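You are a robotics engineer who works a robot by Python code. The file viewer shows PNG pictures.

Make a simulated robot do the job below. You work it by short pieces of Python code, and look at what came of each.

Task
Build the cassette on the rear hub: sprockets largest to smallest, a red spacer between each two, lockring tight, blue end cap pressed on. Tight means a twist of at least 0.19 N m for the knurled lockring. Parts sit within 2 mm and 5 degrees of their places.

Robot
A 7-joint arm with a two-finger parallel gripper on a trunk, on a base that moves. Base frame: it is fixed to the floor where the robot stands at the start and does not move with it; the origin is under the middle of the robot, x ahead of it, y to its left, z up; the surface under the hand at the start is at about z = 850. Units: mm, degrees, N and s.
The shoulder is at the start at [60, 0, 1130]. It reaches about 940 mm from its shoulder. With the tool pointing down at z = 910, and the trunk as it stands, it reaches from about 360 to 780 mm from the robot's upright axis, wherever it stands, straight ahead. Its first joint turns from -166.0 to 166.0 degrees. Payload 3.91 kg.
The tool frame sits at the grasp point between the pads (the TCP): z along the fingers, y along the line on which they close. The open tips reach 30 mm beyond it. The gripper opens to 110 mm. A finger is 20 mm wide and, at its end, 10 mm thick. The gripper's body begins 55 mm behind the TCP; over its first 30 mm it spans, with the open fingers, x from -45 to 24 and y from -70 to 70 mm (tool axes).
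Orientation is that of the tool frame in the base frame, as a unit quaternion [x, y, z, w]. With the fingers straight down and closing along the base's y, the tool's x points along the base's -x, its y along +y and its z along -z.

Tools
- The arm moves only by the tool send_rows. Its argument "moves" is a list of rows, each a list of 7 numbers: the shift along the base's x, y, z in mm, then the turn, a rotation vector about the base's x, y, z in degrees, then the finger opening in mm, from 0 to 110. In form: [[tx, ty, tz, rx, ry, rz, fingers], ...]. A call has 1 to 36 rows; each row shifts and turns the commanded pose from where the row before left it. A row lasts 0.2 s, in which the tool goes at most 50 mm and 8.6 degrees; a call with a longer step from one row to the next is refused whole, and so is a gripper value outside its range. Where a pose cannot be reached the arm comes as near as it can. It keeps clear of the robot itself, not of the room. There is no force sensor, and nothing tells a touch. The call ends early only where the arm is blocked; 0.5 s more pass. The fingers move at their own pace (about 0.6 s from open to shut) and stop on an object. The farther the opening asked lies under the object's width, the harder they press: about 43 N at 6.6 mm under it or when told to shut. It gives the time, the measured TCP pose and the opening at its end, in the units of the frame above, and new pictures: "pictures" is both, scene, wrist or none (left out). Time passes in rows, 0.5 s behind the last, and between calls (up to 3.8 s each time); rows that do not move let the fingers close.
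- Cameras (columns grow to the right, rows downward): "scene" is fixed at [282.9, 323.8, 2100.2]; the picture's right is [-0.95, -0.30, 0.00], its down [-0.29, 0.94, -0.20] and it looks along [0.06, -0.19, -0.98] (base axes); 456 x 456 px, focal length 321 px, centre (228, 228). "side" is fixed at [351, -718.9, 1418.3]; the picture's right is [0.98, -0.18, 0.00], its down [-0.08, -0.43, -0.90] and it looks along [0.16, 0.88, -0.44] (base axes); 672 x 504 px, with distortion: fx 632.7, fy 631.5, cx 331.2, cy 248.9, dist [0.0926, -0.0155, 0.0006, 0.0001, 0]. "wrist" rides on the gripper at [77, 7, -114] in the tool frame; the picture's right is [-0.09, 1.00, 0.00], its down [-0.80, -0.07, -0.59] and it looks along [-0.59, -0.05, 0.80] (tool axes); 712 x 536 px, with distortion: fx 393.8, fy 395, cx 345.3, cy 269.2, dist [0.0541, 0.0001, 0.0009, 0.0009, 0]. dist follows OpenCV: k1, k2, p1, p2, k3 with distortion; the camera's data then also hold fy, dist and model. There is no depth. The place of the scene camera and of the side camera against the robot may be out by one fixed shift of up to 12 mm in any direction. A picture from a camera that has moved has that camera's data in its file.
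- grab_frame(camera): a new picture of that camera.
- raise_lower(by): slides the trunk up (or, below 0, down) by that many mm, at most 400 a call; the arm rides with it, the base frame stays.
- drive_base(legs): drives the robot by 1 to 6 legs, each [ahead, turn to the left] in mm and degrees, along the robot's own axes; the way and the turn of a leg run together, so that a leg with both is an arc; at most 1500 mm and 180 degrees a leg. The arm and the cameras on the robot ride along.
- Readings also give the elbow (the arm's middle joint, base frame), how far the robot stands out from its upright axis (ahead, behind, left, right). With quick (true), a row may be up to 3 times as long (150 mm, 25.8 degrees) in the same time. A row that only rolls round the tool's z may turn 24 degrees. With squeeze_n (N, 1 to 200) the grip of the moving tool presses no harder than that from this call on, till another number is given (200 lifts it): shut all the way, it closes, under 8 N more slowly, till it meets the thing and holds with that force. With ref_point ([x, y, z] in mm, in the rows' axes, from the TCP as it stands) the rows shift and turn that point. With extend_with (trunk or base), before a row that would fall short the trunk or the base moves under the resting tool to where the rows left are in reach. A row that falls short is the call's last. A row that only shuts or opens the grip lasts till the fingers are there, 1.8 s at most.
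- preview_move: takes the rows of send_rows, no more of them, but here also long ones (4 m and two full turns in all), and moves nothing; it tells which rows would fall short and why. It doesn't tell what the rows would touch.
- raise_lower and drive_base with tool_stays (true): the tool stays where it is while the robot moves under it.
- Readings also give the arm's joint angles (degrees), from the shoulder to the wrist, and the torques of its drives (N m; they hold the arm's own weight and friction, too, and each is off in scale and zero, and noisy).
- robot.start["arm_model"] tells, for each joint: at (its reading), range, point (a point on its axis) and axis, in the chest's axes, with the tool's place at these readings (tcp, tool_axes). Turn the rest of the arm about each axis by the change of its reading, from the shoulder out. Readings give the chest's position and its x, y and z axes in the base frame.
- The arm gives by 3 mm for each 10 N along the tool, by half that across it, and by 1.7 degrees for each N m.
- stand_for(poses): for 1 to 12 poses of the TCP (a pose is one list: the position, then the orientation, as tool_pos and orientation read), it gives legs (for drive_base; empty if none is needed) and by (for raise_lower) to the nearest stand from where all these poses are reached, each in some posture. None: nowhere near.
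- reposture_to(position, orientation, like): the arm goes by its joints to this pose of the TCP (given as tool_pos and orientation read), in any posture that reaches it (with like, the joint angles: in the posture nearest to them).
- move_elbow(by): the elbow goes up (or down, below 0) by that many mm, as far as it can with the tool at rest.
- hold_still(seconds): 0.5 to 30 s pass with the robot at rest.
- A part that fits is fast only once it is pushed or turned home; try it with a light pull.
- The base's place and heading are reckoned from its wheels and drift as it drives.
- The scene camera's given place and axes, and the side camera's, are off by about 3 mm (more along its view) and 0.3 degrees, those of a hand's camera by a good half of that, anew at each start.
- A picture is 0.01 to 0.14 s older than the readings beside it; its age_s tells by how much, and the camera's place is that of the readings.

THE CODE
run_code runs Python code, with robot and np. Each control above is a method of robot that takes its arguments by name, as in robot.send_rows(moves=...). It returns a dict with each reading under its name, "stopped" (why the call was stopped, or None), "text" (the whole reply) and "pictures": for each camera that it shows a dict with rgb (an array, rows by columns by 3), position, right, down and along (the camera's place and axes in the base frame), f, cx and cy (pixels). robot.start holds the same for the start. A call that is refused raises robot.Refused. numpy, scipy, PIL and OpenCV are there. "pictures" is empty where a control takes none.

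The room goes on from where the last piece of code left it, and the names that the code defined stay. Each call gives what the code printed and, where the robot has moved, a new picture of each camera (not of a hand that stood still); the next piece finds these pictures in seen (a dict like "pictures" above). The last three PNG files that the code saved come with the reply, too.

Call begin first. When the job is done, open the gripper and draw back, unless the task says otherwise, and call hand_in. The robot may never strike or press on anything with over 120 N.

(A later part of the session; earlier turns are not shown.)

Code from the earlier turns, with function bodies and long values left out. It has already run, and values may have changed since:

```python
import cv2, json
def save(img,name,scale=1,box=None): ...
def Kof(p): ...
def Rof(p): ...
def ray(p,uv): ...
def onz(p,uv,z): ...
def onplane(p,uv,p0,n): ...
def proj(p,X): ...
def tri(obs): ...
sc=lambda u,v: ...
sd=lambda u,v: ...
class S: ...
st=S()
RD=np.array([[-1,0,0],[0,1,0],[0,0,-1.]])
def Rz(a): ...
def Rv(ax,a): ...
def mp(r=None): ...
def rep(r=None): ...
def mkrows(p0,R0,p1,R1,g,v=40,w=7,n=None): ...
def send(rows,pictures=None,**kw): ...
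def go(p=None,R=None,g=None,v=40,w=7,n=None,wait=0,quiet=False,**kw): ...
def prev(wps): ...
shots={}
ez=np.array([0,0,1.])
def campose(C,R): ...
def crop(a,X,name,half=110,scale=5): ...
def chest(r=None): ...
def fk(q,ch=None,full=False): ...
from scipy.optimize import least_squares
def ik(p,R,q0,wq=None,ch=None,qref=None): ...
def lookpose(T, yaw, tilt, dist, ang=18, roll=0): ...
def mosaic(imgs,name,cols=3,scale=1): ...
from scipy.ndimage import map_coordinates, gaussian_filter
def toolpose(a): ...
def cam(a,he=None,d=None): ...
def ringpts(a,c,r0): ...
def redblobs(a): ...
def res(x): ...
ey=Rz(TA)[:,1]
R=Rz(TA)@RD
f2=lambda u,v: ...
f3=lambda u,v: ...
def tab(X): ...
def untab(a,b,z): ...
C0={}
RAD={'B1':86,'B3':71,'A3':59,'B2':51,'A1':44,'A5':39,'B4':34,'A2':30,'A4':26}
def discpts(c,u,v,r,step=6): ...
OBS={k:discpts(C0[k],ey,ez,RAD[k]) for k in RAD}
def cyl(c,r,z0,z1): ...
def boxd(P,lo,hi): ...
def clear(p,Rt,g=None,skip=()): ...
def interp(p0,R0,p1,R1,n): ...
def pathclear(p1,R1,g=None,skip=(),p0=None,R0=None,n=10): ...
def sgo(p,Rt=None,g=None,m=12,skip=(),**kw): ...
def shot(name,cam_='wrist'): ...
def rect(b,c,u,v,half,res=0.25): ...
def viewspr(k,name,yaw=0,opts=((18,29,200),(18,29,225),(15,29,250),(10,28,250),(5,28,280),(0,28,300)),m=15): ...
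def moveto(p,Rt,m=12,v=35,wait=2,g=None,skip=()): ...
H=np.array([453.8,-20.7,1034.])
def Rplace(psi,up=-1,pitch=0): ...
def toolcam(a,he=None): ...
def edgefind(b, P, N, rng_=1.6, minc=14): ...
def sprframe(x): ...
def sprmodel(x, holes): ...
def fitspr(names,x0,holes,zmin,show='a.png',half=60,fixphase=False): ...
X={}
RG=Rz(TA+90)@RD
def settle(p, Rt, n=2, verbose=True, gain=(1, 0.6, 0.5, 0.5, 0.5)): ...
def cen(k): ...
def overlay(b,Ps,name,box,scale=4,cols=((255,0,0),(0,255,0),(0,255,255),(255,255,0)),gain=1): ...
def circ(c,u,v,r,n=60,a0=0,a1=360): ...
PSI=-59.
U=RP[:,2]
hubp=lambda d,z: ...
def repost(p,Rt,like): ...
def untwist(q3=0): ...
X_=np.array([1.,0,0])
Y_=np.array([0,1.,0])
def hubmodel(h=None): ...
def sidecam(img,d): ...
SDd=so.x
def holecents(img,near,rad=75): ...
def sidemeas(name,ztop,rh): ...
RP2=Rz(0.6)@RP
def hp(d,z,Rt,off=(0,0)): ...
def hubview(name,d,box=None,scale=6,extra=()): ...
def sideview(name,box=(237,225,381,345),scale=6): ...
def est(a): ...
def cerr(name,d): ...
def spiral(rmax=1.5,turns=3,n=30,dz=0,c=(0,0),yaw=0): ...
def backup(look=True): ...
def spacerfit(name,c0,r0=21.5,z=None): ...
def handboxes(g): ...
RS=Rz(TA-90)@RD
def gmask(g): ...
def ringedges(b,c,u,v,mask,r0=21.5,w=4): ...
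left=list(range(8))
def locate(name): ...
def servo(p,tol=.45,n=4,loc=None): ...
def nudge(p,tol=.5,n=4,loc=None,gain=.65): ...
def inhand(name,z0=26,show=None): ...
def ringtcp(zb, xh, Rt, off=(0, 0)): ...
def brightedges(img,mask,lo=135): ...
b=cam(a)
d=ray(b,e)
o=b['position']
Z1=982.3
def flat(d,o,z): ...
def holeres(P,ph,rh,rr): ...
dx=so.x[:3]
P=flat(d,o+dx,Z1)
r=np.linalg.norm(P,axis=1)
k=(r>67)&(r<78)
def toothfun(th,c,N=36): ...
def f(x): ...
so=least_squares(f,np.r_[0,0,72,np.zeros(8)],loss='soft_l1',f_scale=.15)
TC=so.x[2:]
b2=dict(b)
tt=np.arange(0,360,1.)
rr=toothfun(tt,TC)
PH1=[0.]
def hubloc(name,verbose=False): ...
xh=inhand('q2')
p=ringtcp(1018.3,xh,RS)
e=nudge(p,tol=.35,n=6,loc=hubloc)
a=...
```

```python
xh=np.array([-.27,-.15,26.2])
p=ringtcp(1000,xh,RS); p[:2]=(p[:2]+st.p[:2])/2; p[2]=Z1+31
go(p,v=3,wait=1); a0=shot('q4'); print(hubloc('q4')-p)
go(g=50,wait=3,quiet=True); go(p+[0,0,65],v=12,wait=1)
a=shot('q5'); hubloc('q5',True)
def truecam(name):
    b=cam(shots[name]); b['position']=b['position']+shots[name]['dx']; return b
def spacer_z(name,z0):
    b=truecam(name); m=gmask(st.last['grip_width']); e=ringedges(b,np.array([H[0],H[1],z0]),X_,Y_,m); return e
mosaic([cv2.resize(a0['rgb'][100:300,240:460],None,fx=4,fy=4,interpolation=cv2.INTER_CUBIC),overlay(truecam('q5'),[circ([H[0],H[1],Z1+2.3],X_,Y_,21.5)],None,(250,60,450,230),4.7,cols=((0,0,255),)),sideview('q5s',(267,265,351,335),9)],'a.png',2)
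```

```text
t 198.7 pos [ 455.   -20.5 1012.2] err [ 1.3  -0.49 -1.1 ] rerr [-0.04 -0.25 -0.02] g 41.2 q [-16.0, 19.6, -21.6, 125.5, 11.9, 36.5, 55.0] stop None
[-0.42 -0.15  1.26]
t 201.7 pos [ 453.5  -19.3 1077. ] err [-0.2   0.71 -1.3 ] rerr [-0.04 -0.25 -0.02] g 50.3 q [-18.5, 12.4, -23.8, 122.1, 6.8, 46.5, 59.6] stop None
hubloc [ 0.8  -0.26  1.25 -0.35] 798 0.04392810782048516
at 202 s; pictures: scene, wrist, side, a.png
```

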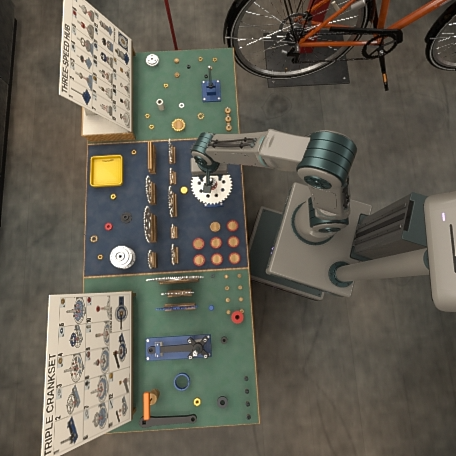

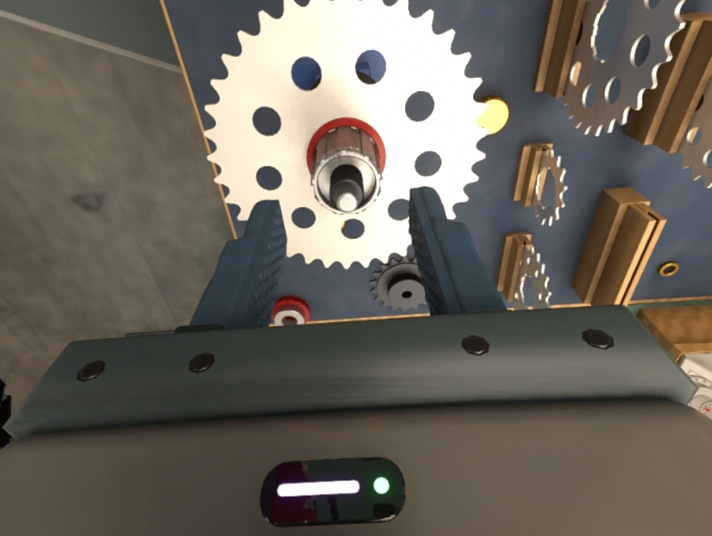

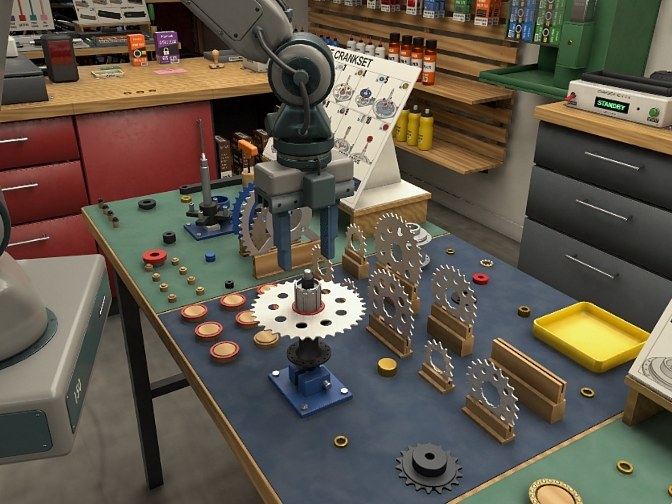

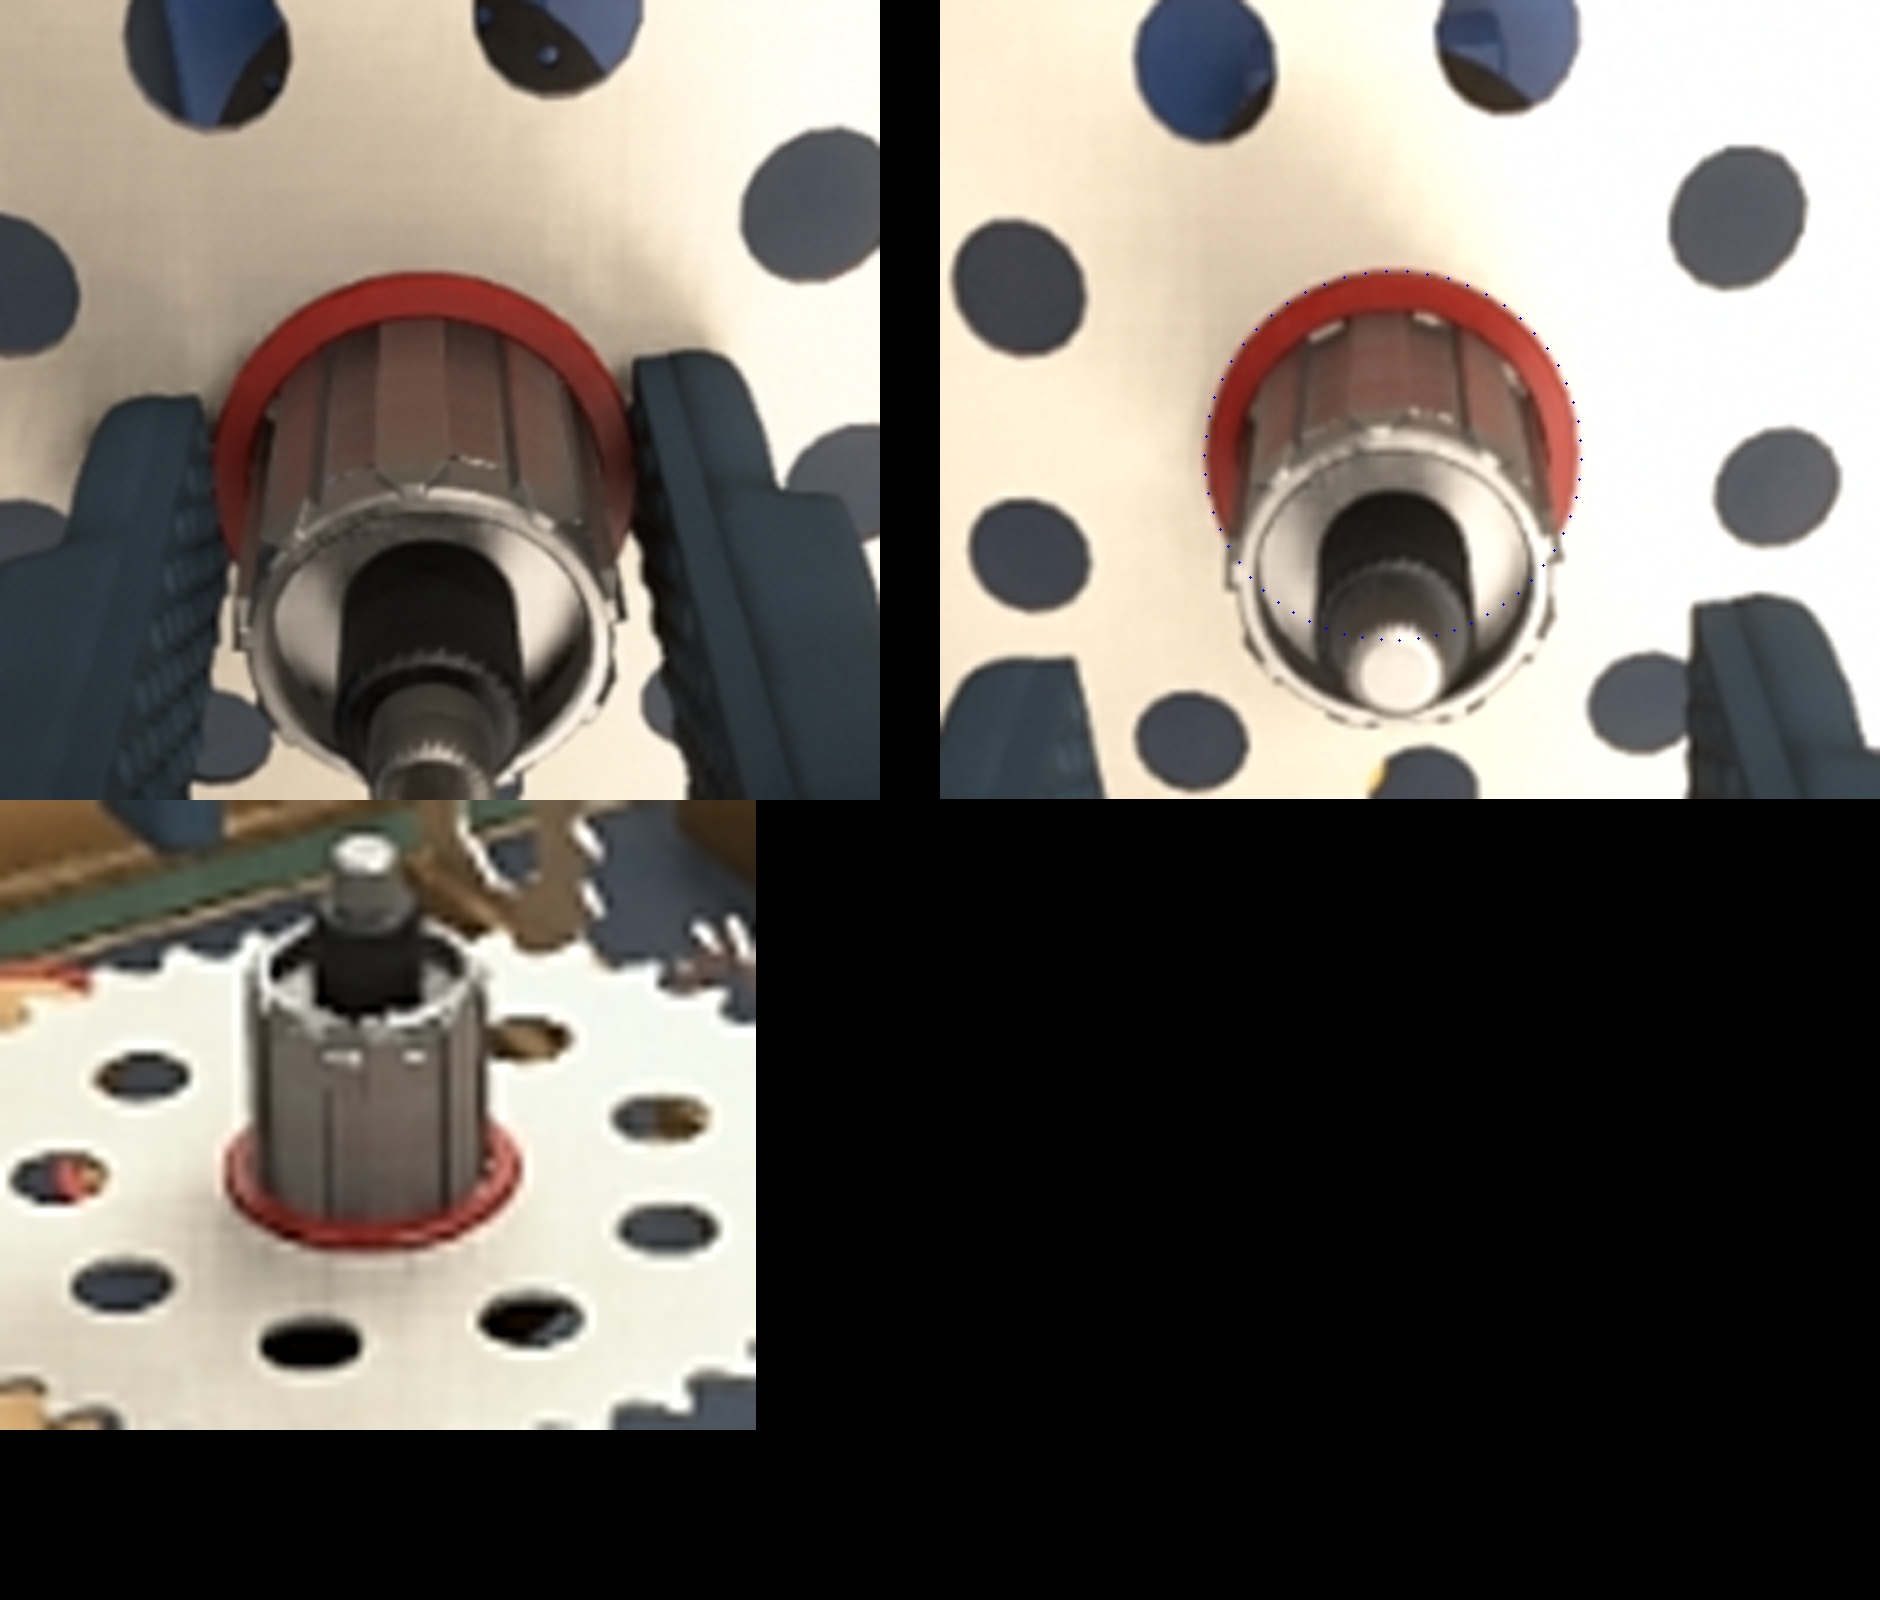

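```python
left.remove(0)
go(st.p+[0,0,30],g=110,quiet=True)
sgo(untab(60,60,1110),R,w=8.5,quiet=True); untwist(0)
viewspr('B3','B3_1',30); viewspr('B3','B3_2',-30)
X['B3']=fitspr(['B3_0','B3_1','B3_2'],[237.5,127,944,0,0,0,16.,17.35,9,40,7],True,915)
```

```text
t 206.3 pos [ 489.1   57.1 1111. ] err [0.73 0.31 1.  ] rerr [ 0.18 -0.32  0.13] g 110.0 q [-9.5, 13.5, -2.3, 112.4, 0.7, 53.8, -14.2] stop None
t 208.0 pos [ 591.2  126.6 1035.4] err [-0.34  1.61  0.86] rerr [ 0.15 -0.08 -0.05] g 110.0 q [-0.3, 30.1, 12.2, 102.9, 6.4, 36.0, -45.5] stop None
t 210.3 pos [ 560.2  188.4 1035.6] err [0.16 0.75 1.06] rerr [-0.17  0.02 -0.24] g 110.0 q [-38.4, 28.9, -18.7, 106.1, 1.7, 33.5, 30.8] stop None
x [237.25 127.16 945.67  -0.06  -0.72   0.09  15.97  17.23   9.    40.52   7.33] 
ds [ 0.01 -0.05  0.01 -0.44 -0.04 -0.39  0.29  0.11  0.23] n [146, 145, 145] med 0.14846204779201533
at 210 s; pictures: scene, wrist, side, a.png
```

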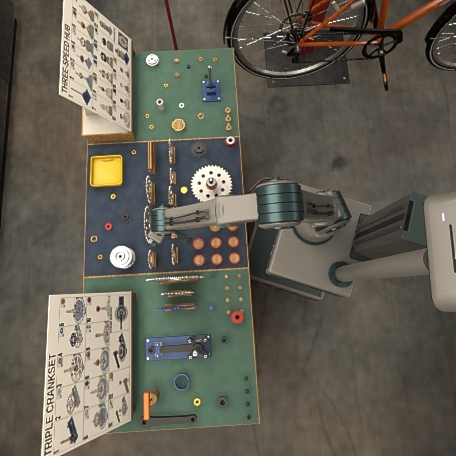

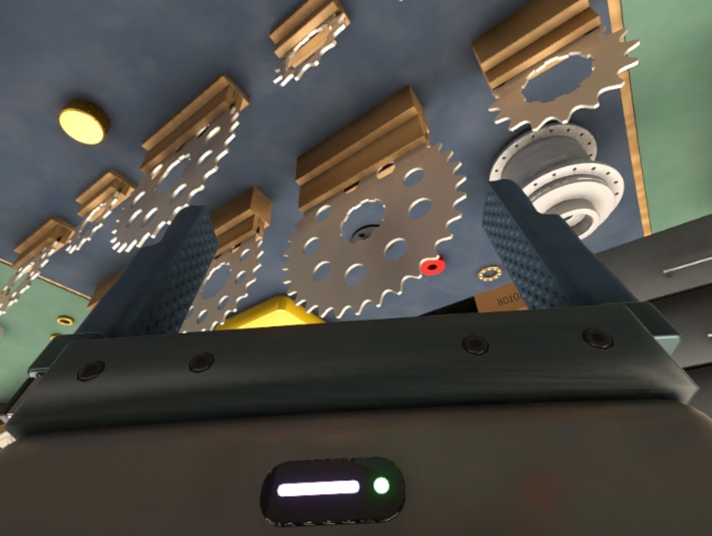

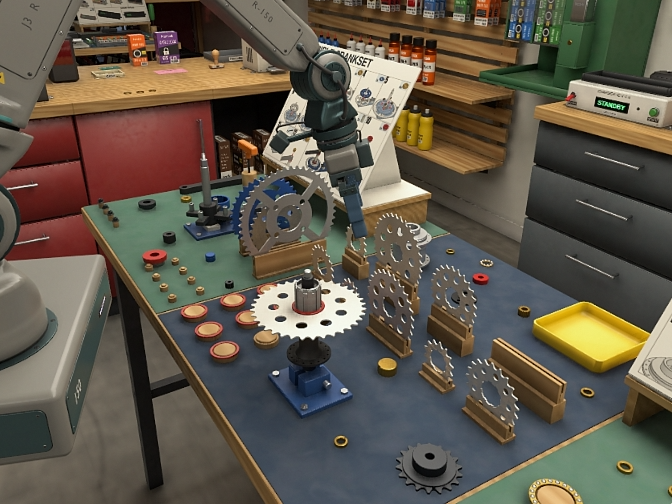

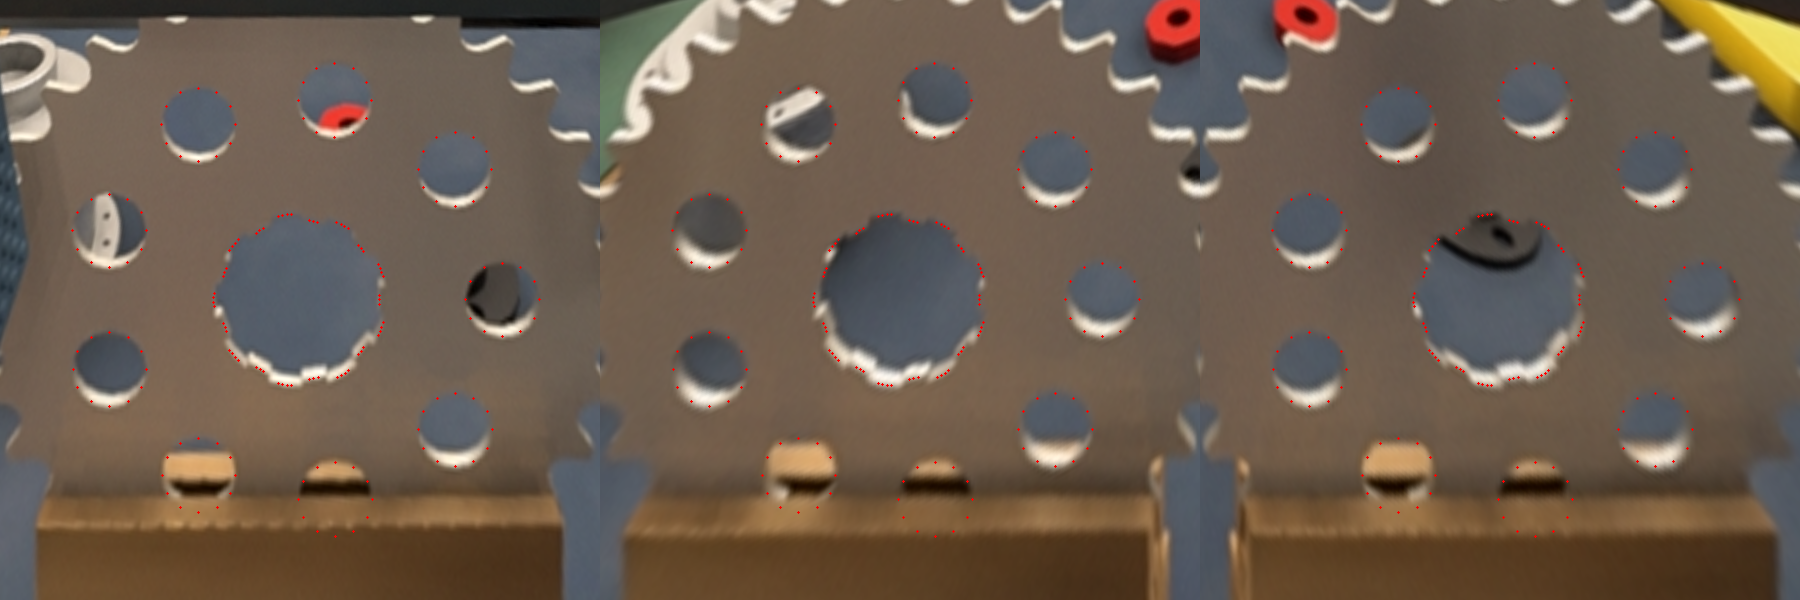

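```python
RAD.update({'B3':67.5,'A3':59.5,'B2':51.5})
def pick(k,d,gopen=16):
    C0[k]=cen(k); OBS[k]=discpts(C0[k],ey,ez,RAD[k])
    pg=cen(k)+[0,0,d]; top=cen(k)+[0,0,RAD[k]+42]
    sgo(np.r_[st.p[:2],max(st.p[2]+30,1090)],m=5,quiet=True); go(g=gopen,wait=1,quiet=True)
    sgo(np.r_[top[:2],max(top[2],1090)],RG,w=8.5,quiet=True)
    print('clear at grasp',clear(pg,RG,gopen,skip=[k]))
    sgo(top,RG,m=5,v=25,wait=1,skip=[k],quiet=True); settle(top,RG,n=1)
    sgo(pg,RG,m=4,v=10,wait=1,skip=[k],quiet=True); settle(pg,RG,n=2,gain=(.6,.4))
    a0=shot(k+'_g0'); go(g=0,wait=4); a1=shot(k+'_g1')
    print('grasp err',tab(est(a0))-tab(pg),tab(est(a1))-tab(pg))
    go(pg+[0,0,8],v=3,quiet=True); go(pg+[0,0,50],v=10,wait=1,quiet=True); a2=shot(k+'_g2')
    mosaic([cv2.resize(a['rgb'][30:330,290:400],None,fx=3,fy=3,interpolation=cv2.INTER_CUBIC) for a in (a0,a1,a2)],'a.png',3)
    del OBS[k]
def bring(k,d,z=1045):
    zc=1060+d+RAD[k]
    go(np.r_[st.p[:2],zc],v=35,quiet=True)
    go([470,70,max(zc,1180)],Rz(31)@RD,v=35,w=8.5,quiet=True); 
    if abs(st.last['joint angles'][2])>12: untwist(0)
    go(hubp(max(d,70),1160),Rplace(PSI,-1,45),v=30,w=6.5,quiet=True)
    go(hp(d,1095,RP2),RP2,v=30,w=6.5,quiet=True)
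    go(hp(d,z,RP2),RP2,v=20,wait=1); settle(hp(d,z,RP2),RP2)
pick('B3',65)
```

```text
clear at grasp (np.float64(79.0), 'A3', 'f1')
settled err [0.36 0.82 0.03] [ 0.03 -0.16 -0.02]
settled err [-1.1   1.33 -0.34] [ 0.03 -0.16 -0.02]
t 221.8 pos [ 632.3  183.7 1011.5] err [1.5  0.43 0.83] rerr [ 0.12 -0.64 -0.09] g 1.5 q [-10.4, 43.7, 11.8, 81.1, -9.9, 55.7, -86.3] stop None
grasp err [-0.55  1.63 -0.34] [ 0.76 -0.1   0.56]
at 224 s; pictures: scene, wrist, side, a.png
```

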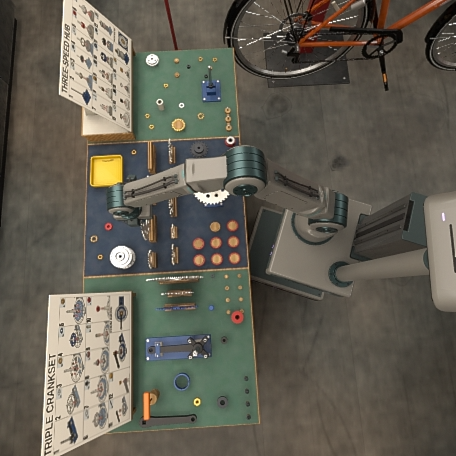

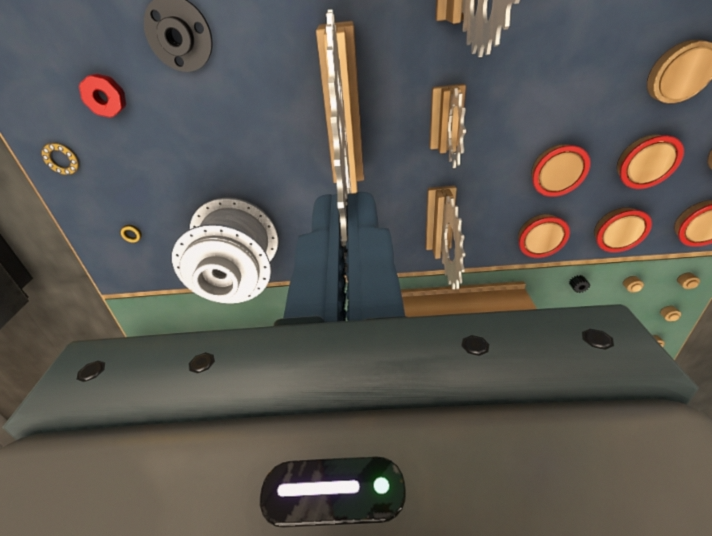

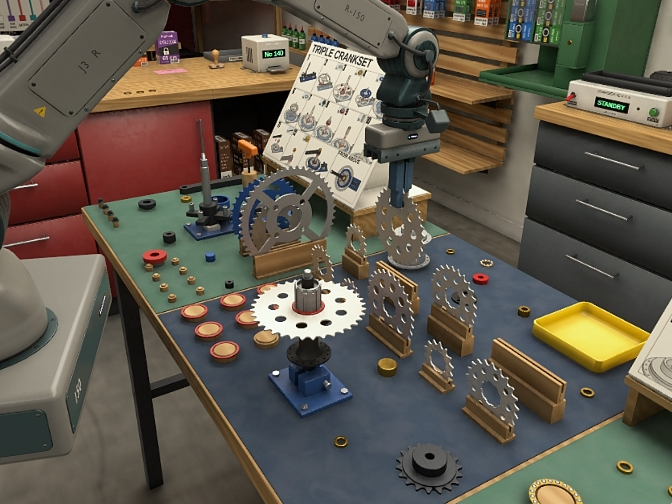

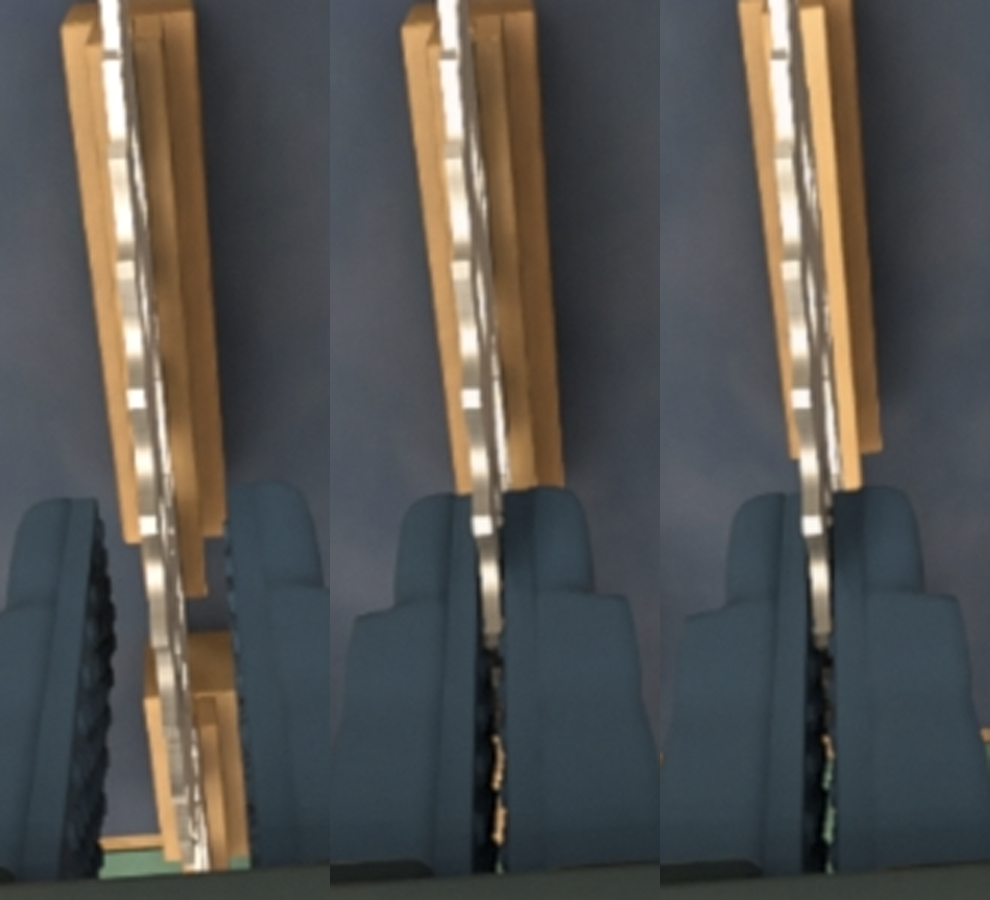

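```python
def Rp(N): return 12.7/2/np.sin(np.pi/N)
def sidefit(name,ztop,N,rh=None,rr=7.2,show=None,x0=None):
    b=sidecam(shots[name]['rgb'],SDd); e=brightedges(b['rgb'],np.zeros((504,672),np.uint8),190); d=ray(b,e); o=b['position']
    P0_=flat(d,o,ztop); k0=np.linalg.norm(P0_,axis=1)<Rp(N)+7; P0_=P0_[k0]; e=e[k0]
    J=np.array([proj(b,[H[0]+1,H[1],ztop]),proj(b,[H[0],H[1]+1,ztop])])-proj(b,[H[0],H[1],ztop]); Ji=np.linalg.inv(J)
    ph0=np.degrees(np.arctan2(TC[2],TC[1]))/36; tc=TC.copy(); tc[0]=TC[0]-Rp(36)+Rp(N)
    def tf(th): return toothfun(th*N/36+ph0,tc)
    def dist(P,x):
        Q=P-x[:2]; r=np.linalg.norm(Q,axis=1); th=np.degrees(np.arctan2(Q[:,1],Q[:,0]))
        ds=[r-tf(th-x[3])-x[4]]
        if rh: ds.append(-holeres(Q,x[2],rh,rr)-x[4])
        ds.append(16.7-r+.55*np.cos(np.radians(9*(th-x[2]+180/9)))*1-x[4]*0)
        ds=np.array(ds); return ds
    def f(x,P):
        ds=dist(P,x); j=np.abs(ds).argmin(0); I=np.arange(len(P)); d0=ds[j,I]
        g=np.c_[dist(P+.3*Ji[0],x)[j,I]-dist(P-.3*Ji[0],x)[j,I],dist(P+.3*Ji[1],x)[j,I]-dist(P-.3*Ji[1],x)[j,I]]/.6
        return d0/np.maximum(np.linalg.norm(g,axis=1),.8)
    best=None
    c0=np.zeros(2) if x0 is None else x0
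    for tp in np.arange(0,360/N,360/N/6):
        so=least_squares(lambda x:np.r_[f(x,P0_),(x[2]-10.7)*.5,x[4]*3],[c0[0],c0[1],10.7,tp,0],loss='cauchy',f_scale=.35)
        if best is None or so.cost<best.cost: best=so
    x=best.x; inl=np.abs(best.fun[:-2])<.6
    print('side centre',x[:2],'phase',round(x[2],2),'tooth',round(x[3]%(360/N),2),'dr',round(x[4],2),'inl',inl.sum(),len(inl))
    if show:
        tt=np.arange(0,360,2.); r_=tf(tt-x[3]); Ps=[np.c_[H[0]+x[0]+r_*np.cos(np.radians(tt)),H[1]+x[1]+r_*np.sin(np.radians(tt)),tt*0+ztop]]
        u=proj(b,[H[0],H[1],ztop]).astype(int); return x,overlay(b,Ps,None,(u[0]-72,u[1]-50,u[0]+72,u[1]+70),6)
    return x
sidefit('p1s',1046,36,44.85)
bring('B3',65)
shot('r1'); shot('r1s','side'); c=cerr('r1',65); print(c); x,im=sidefit('r1s',c[2]+1,32,40.5,show=1); mosaic([im,hubview('r1',65)],'a.png',2)
```

```text
side centre [-0.24  0.45] phase 10.59 tooth 5.1 dr 0.08 inl 419 458
t 233.0 pos [ 418.8   33.2 1045.4] err [-0.94 -1.46  0.4 ] rerr [-0.28  0.09 -0.09] g 1.5 q [-35.8, 41.0, 4.2, 137.1, -82.7, 93.1, 88.2] stop None
settled err [1.88 0.13 0.55] [ 0.1  -0.06 -0.17]
[   1.76    0.06 1045.52]
side centre [ 0.81 -1.23] phase 11.51 tooth 3.12 dr 0.07 inl 355 415
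at 234 s; pictures: scene, wrist, side, a.png
```

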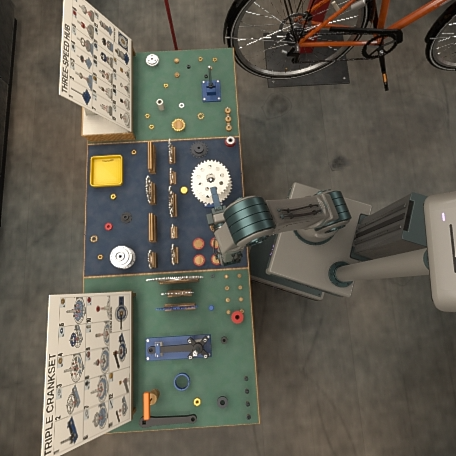

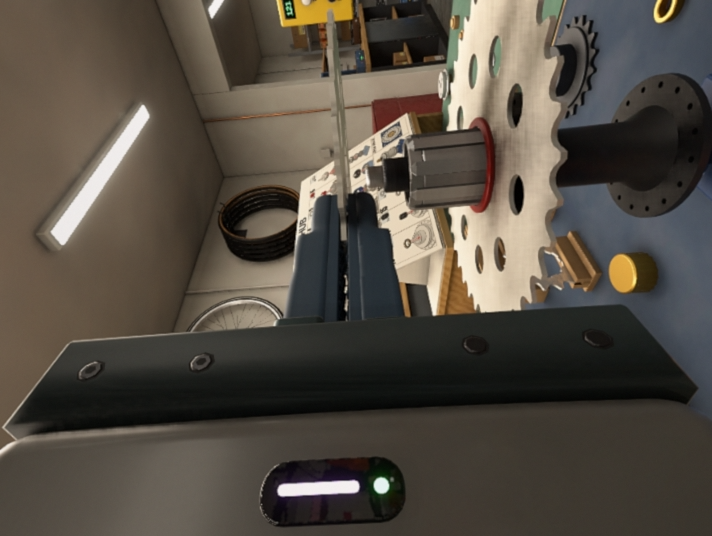

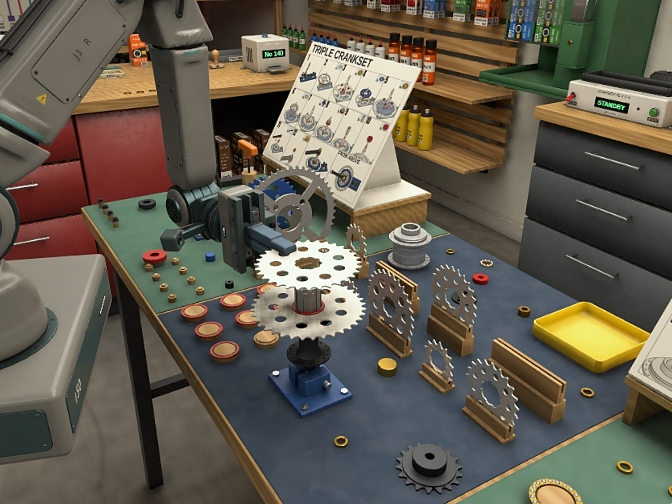

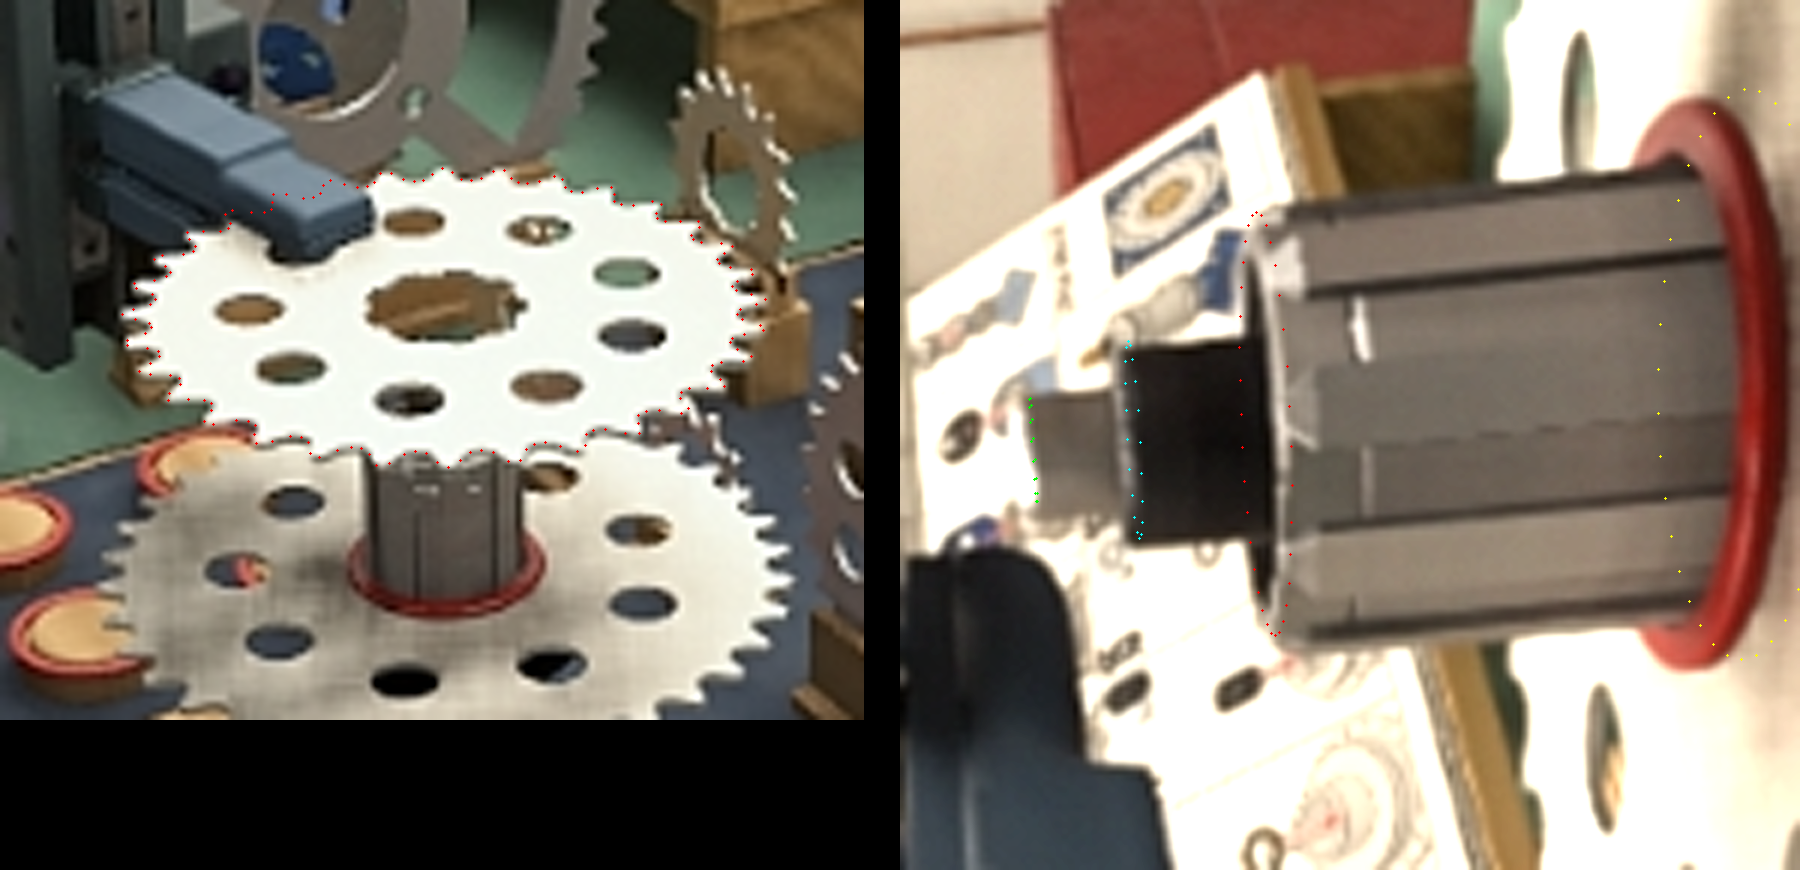

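```python
go(st.p+[-.7,.7,1016.2-st.p[2]],v=6,wait=2)
shot('r2'); shot('r2s','side'); c=cerr('r2',65); print(c); x,im=sidefit('r2s',1018.3,32,40.5,show=1); mosaic([im,hubview('r2',65)],'a.png',2)
```

```text
t 236.0 pos [ 419.3   35.8 1016. ] err [ 0.26  0.44 -0.2 ] rerr [ 0.02 -0.08  0.17] g 1.5 q [-36.0, 46.1, 3.9, 135.7, -83.0, 92.5, 92.0] stop None
[  -0.28    1.54 1015.94]
side centre [-0.6  -2.85] phase 11.29 tooth 3.16 dr -0.13 inl 283 385
at 236 s; pictures: scene, wrist, side, a.png
```

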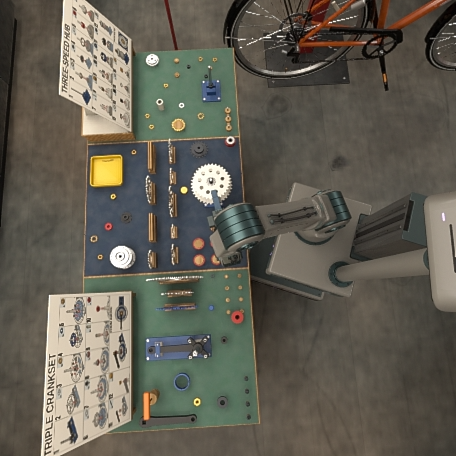

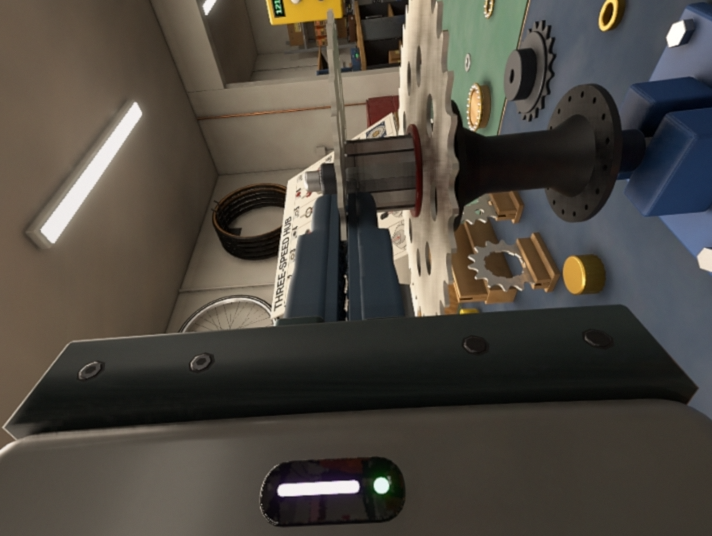

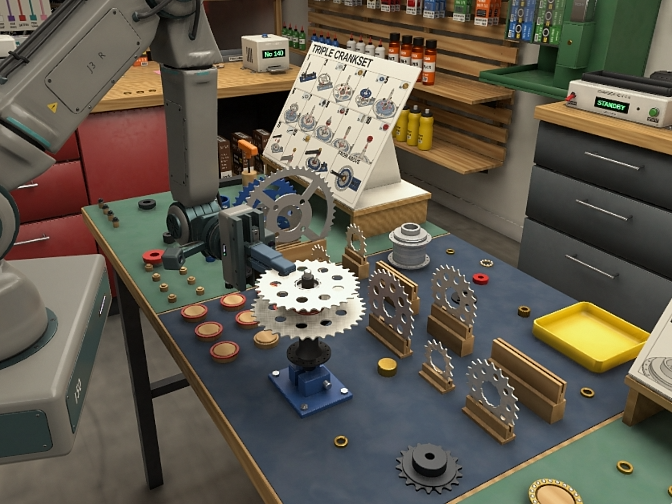

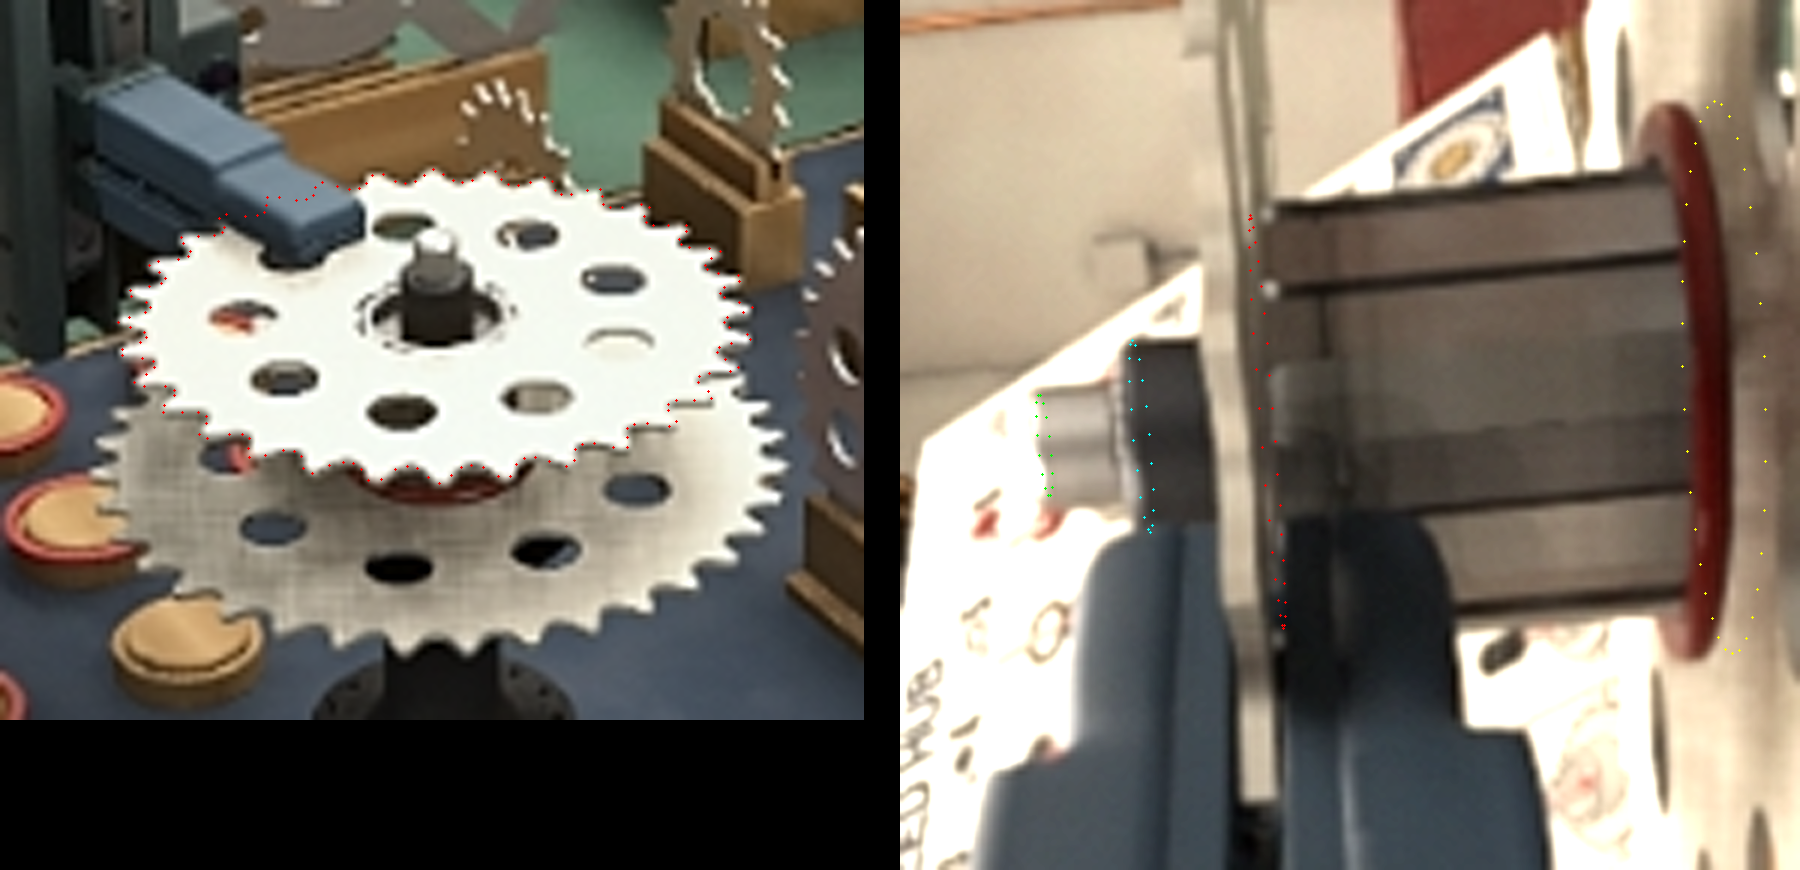

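```python
def slide(zs,d):
    for z in zs:
        go(np.r_[st.p[:2],z],v=2,wait=1,quiet=True); shot('_'); c=cerr('_',d); print(z,c)
        if c[2]>z+2.2: raise RuntimeError('blocked')
slide((1010,1001.8),65)
go(g=7,wait=3); i0=hubview('r3',65)
go(st.p-U*45,v=5,wait=1); i1=hubview('r4',65); i2=sideview('r4s',(237,245,381,365))
sidefit('r4s',Z1+4.3,32,40.5)
mosaic([i0,i1,i2],'a.png',2,.9)
```

```text
1010 [  -0.23    1.   1009.83]
1001.8 [   0.5     1.3  1003.04]
t 239.4 pos [ 419.5   34.7 1000.5] err [ 0.46 -0.66 -1.3 ] rerr [ 0.2  -0.11  0.25] g 6.9 q [-36.1, 48.7, 3.7, 134.9, -83.0, 92.2, 94.0] stop None
t 241.6 pos [395.6  72.7 999.9] err [-0.26 -1.23 -1.9 ] rerr [ 0.2  -0.11  0.25] g 6.8 q [-40.5, 49.2, 7.2, 133.1, -76.3, 94.7, 93.4] stop None
side centre [0.96 5.18] phase 9.48 tooth 1.51 dr -0.05 inl 88 269
at 242 s; pictures: scene, wrist, side, a.png
```

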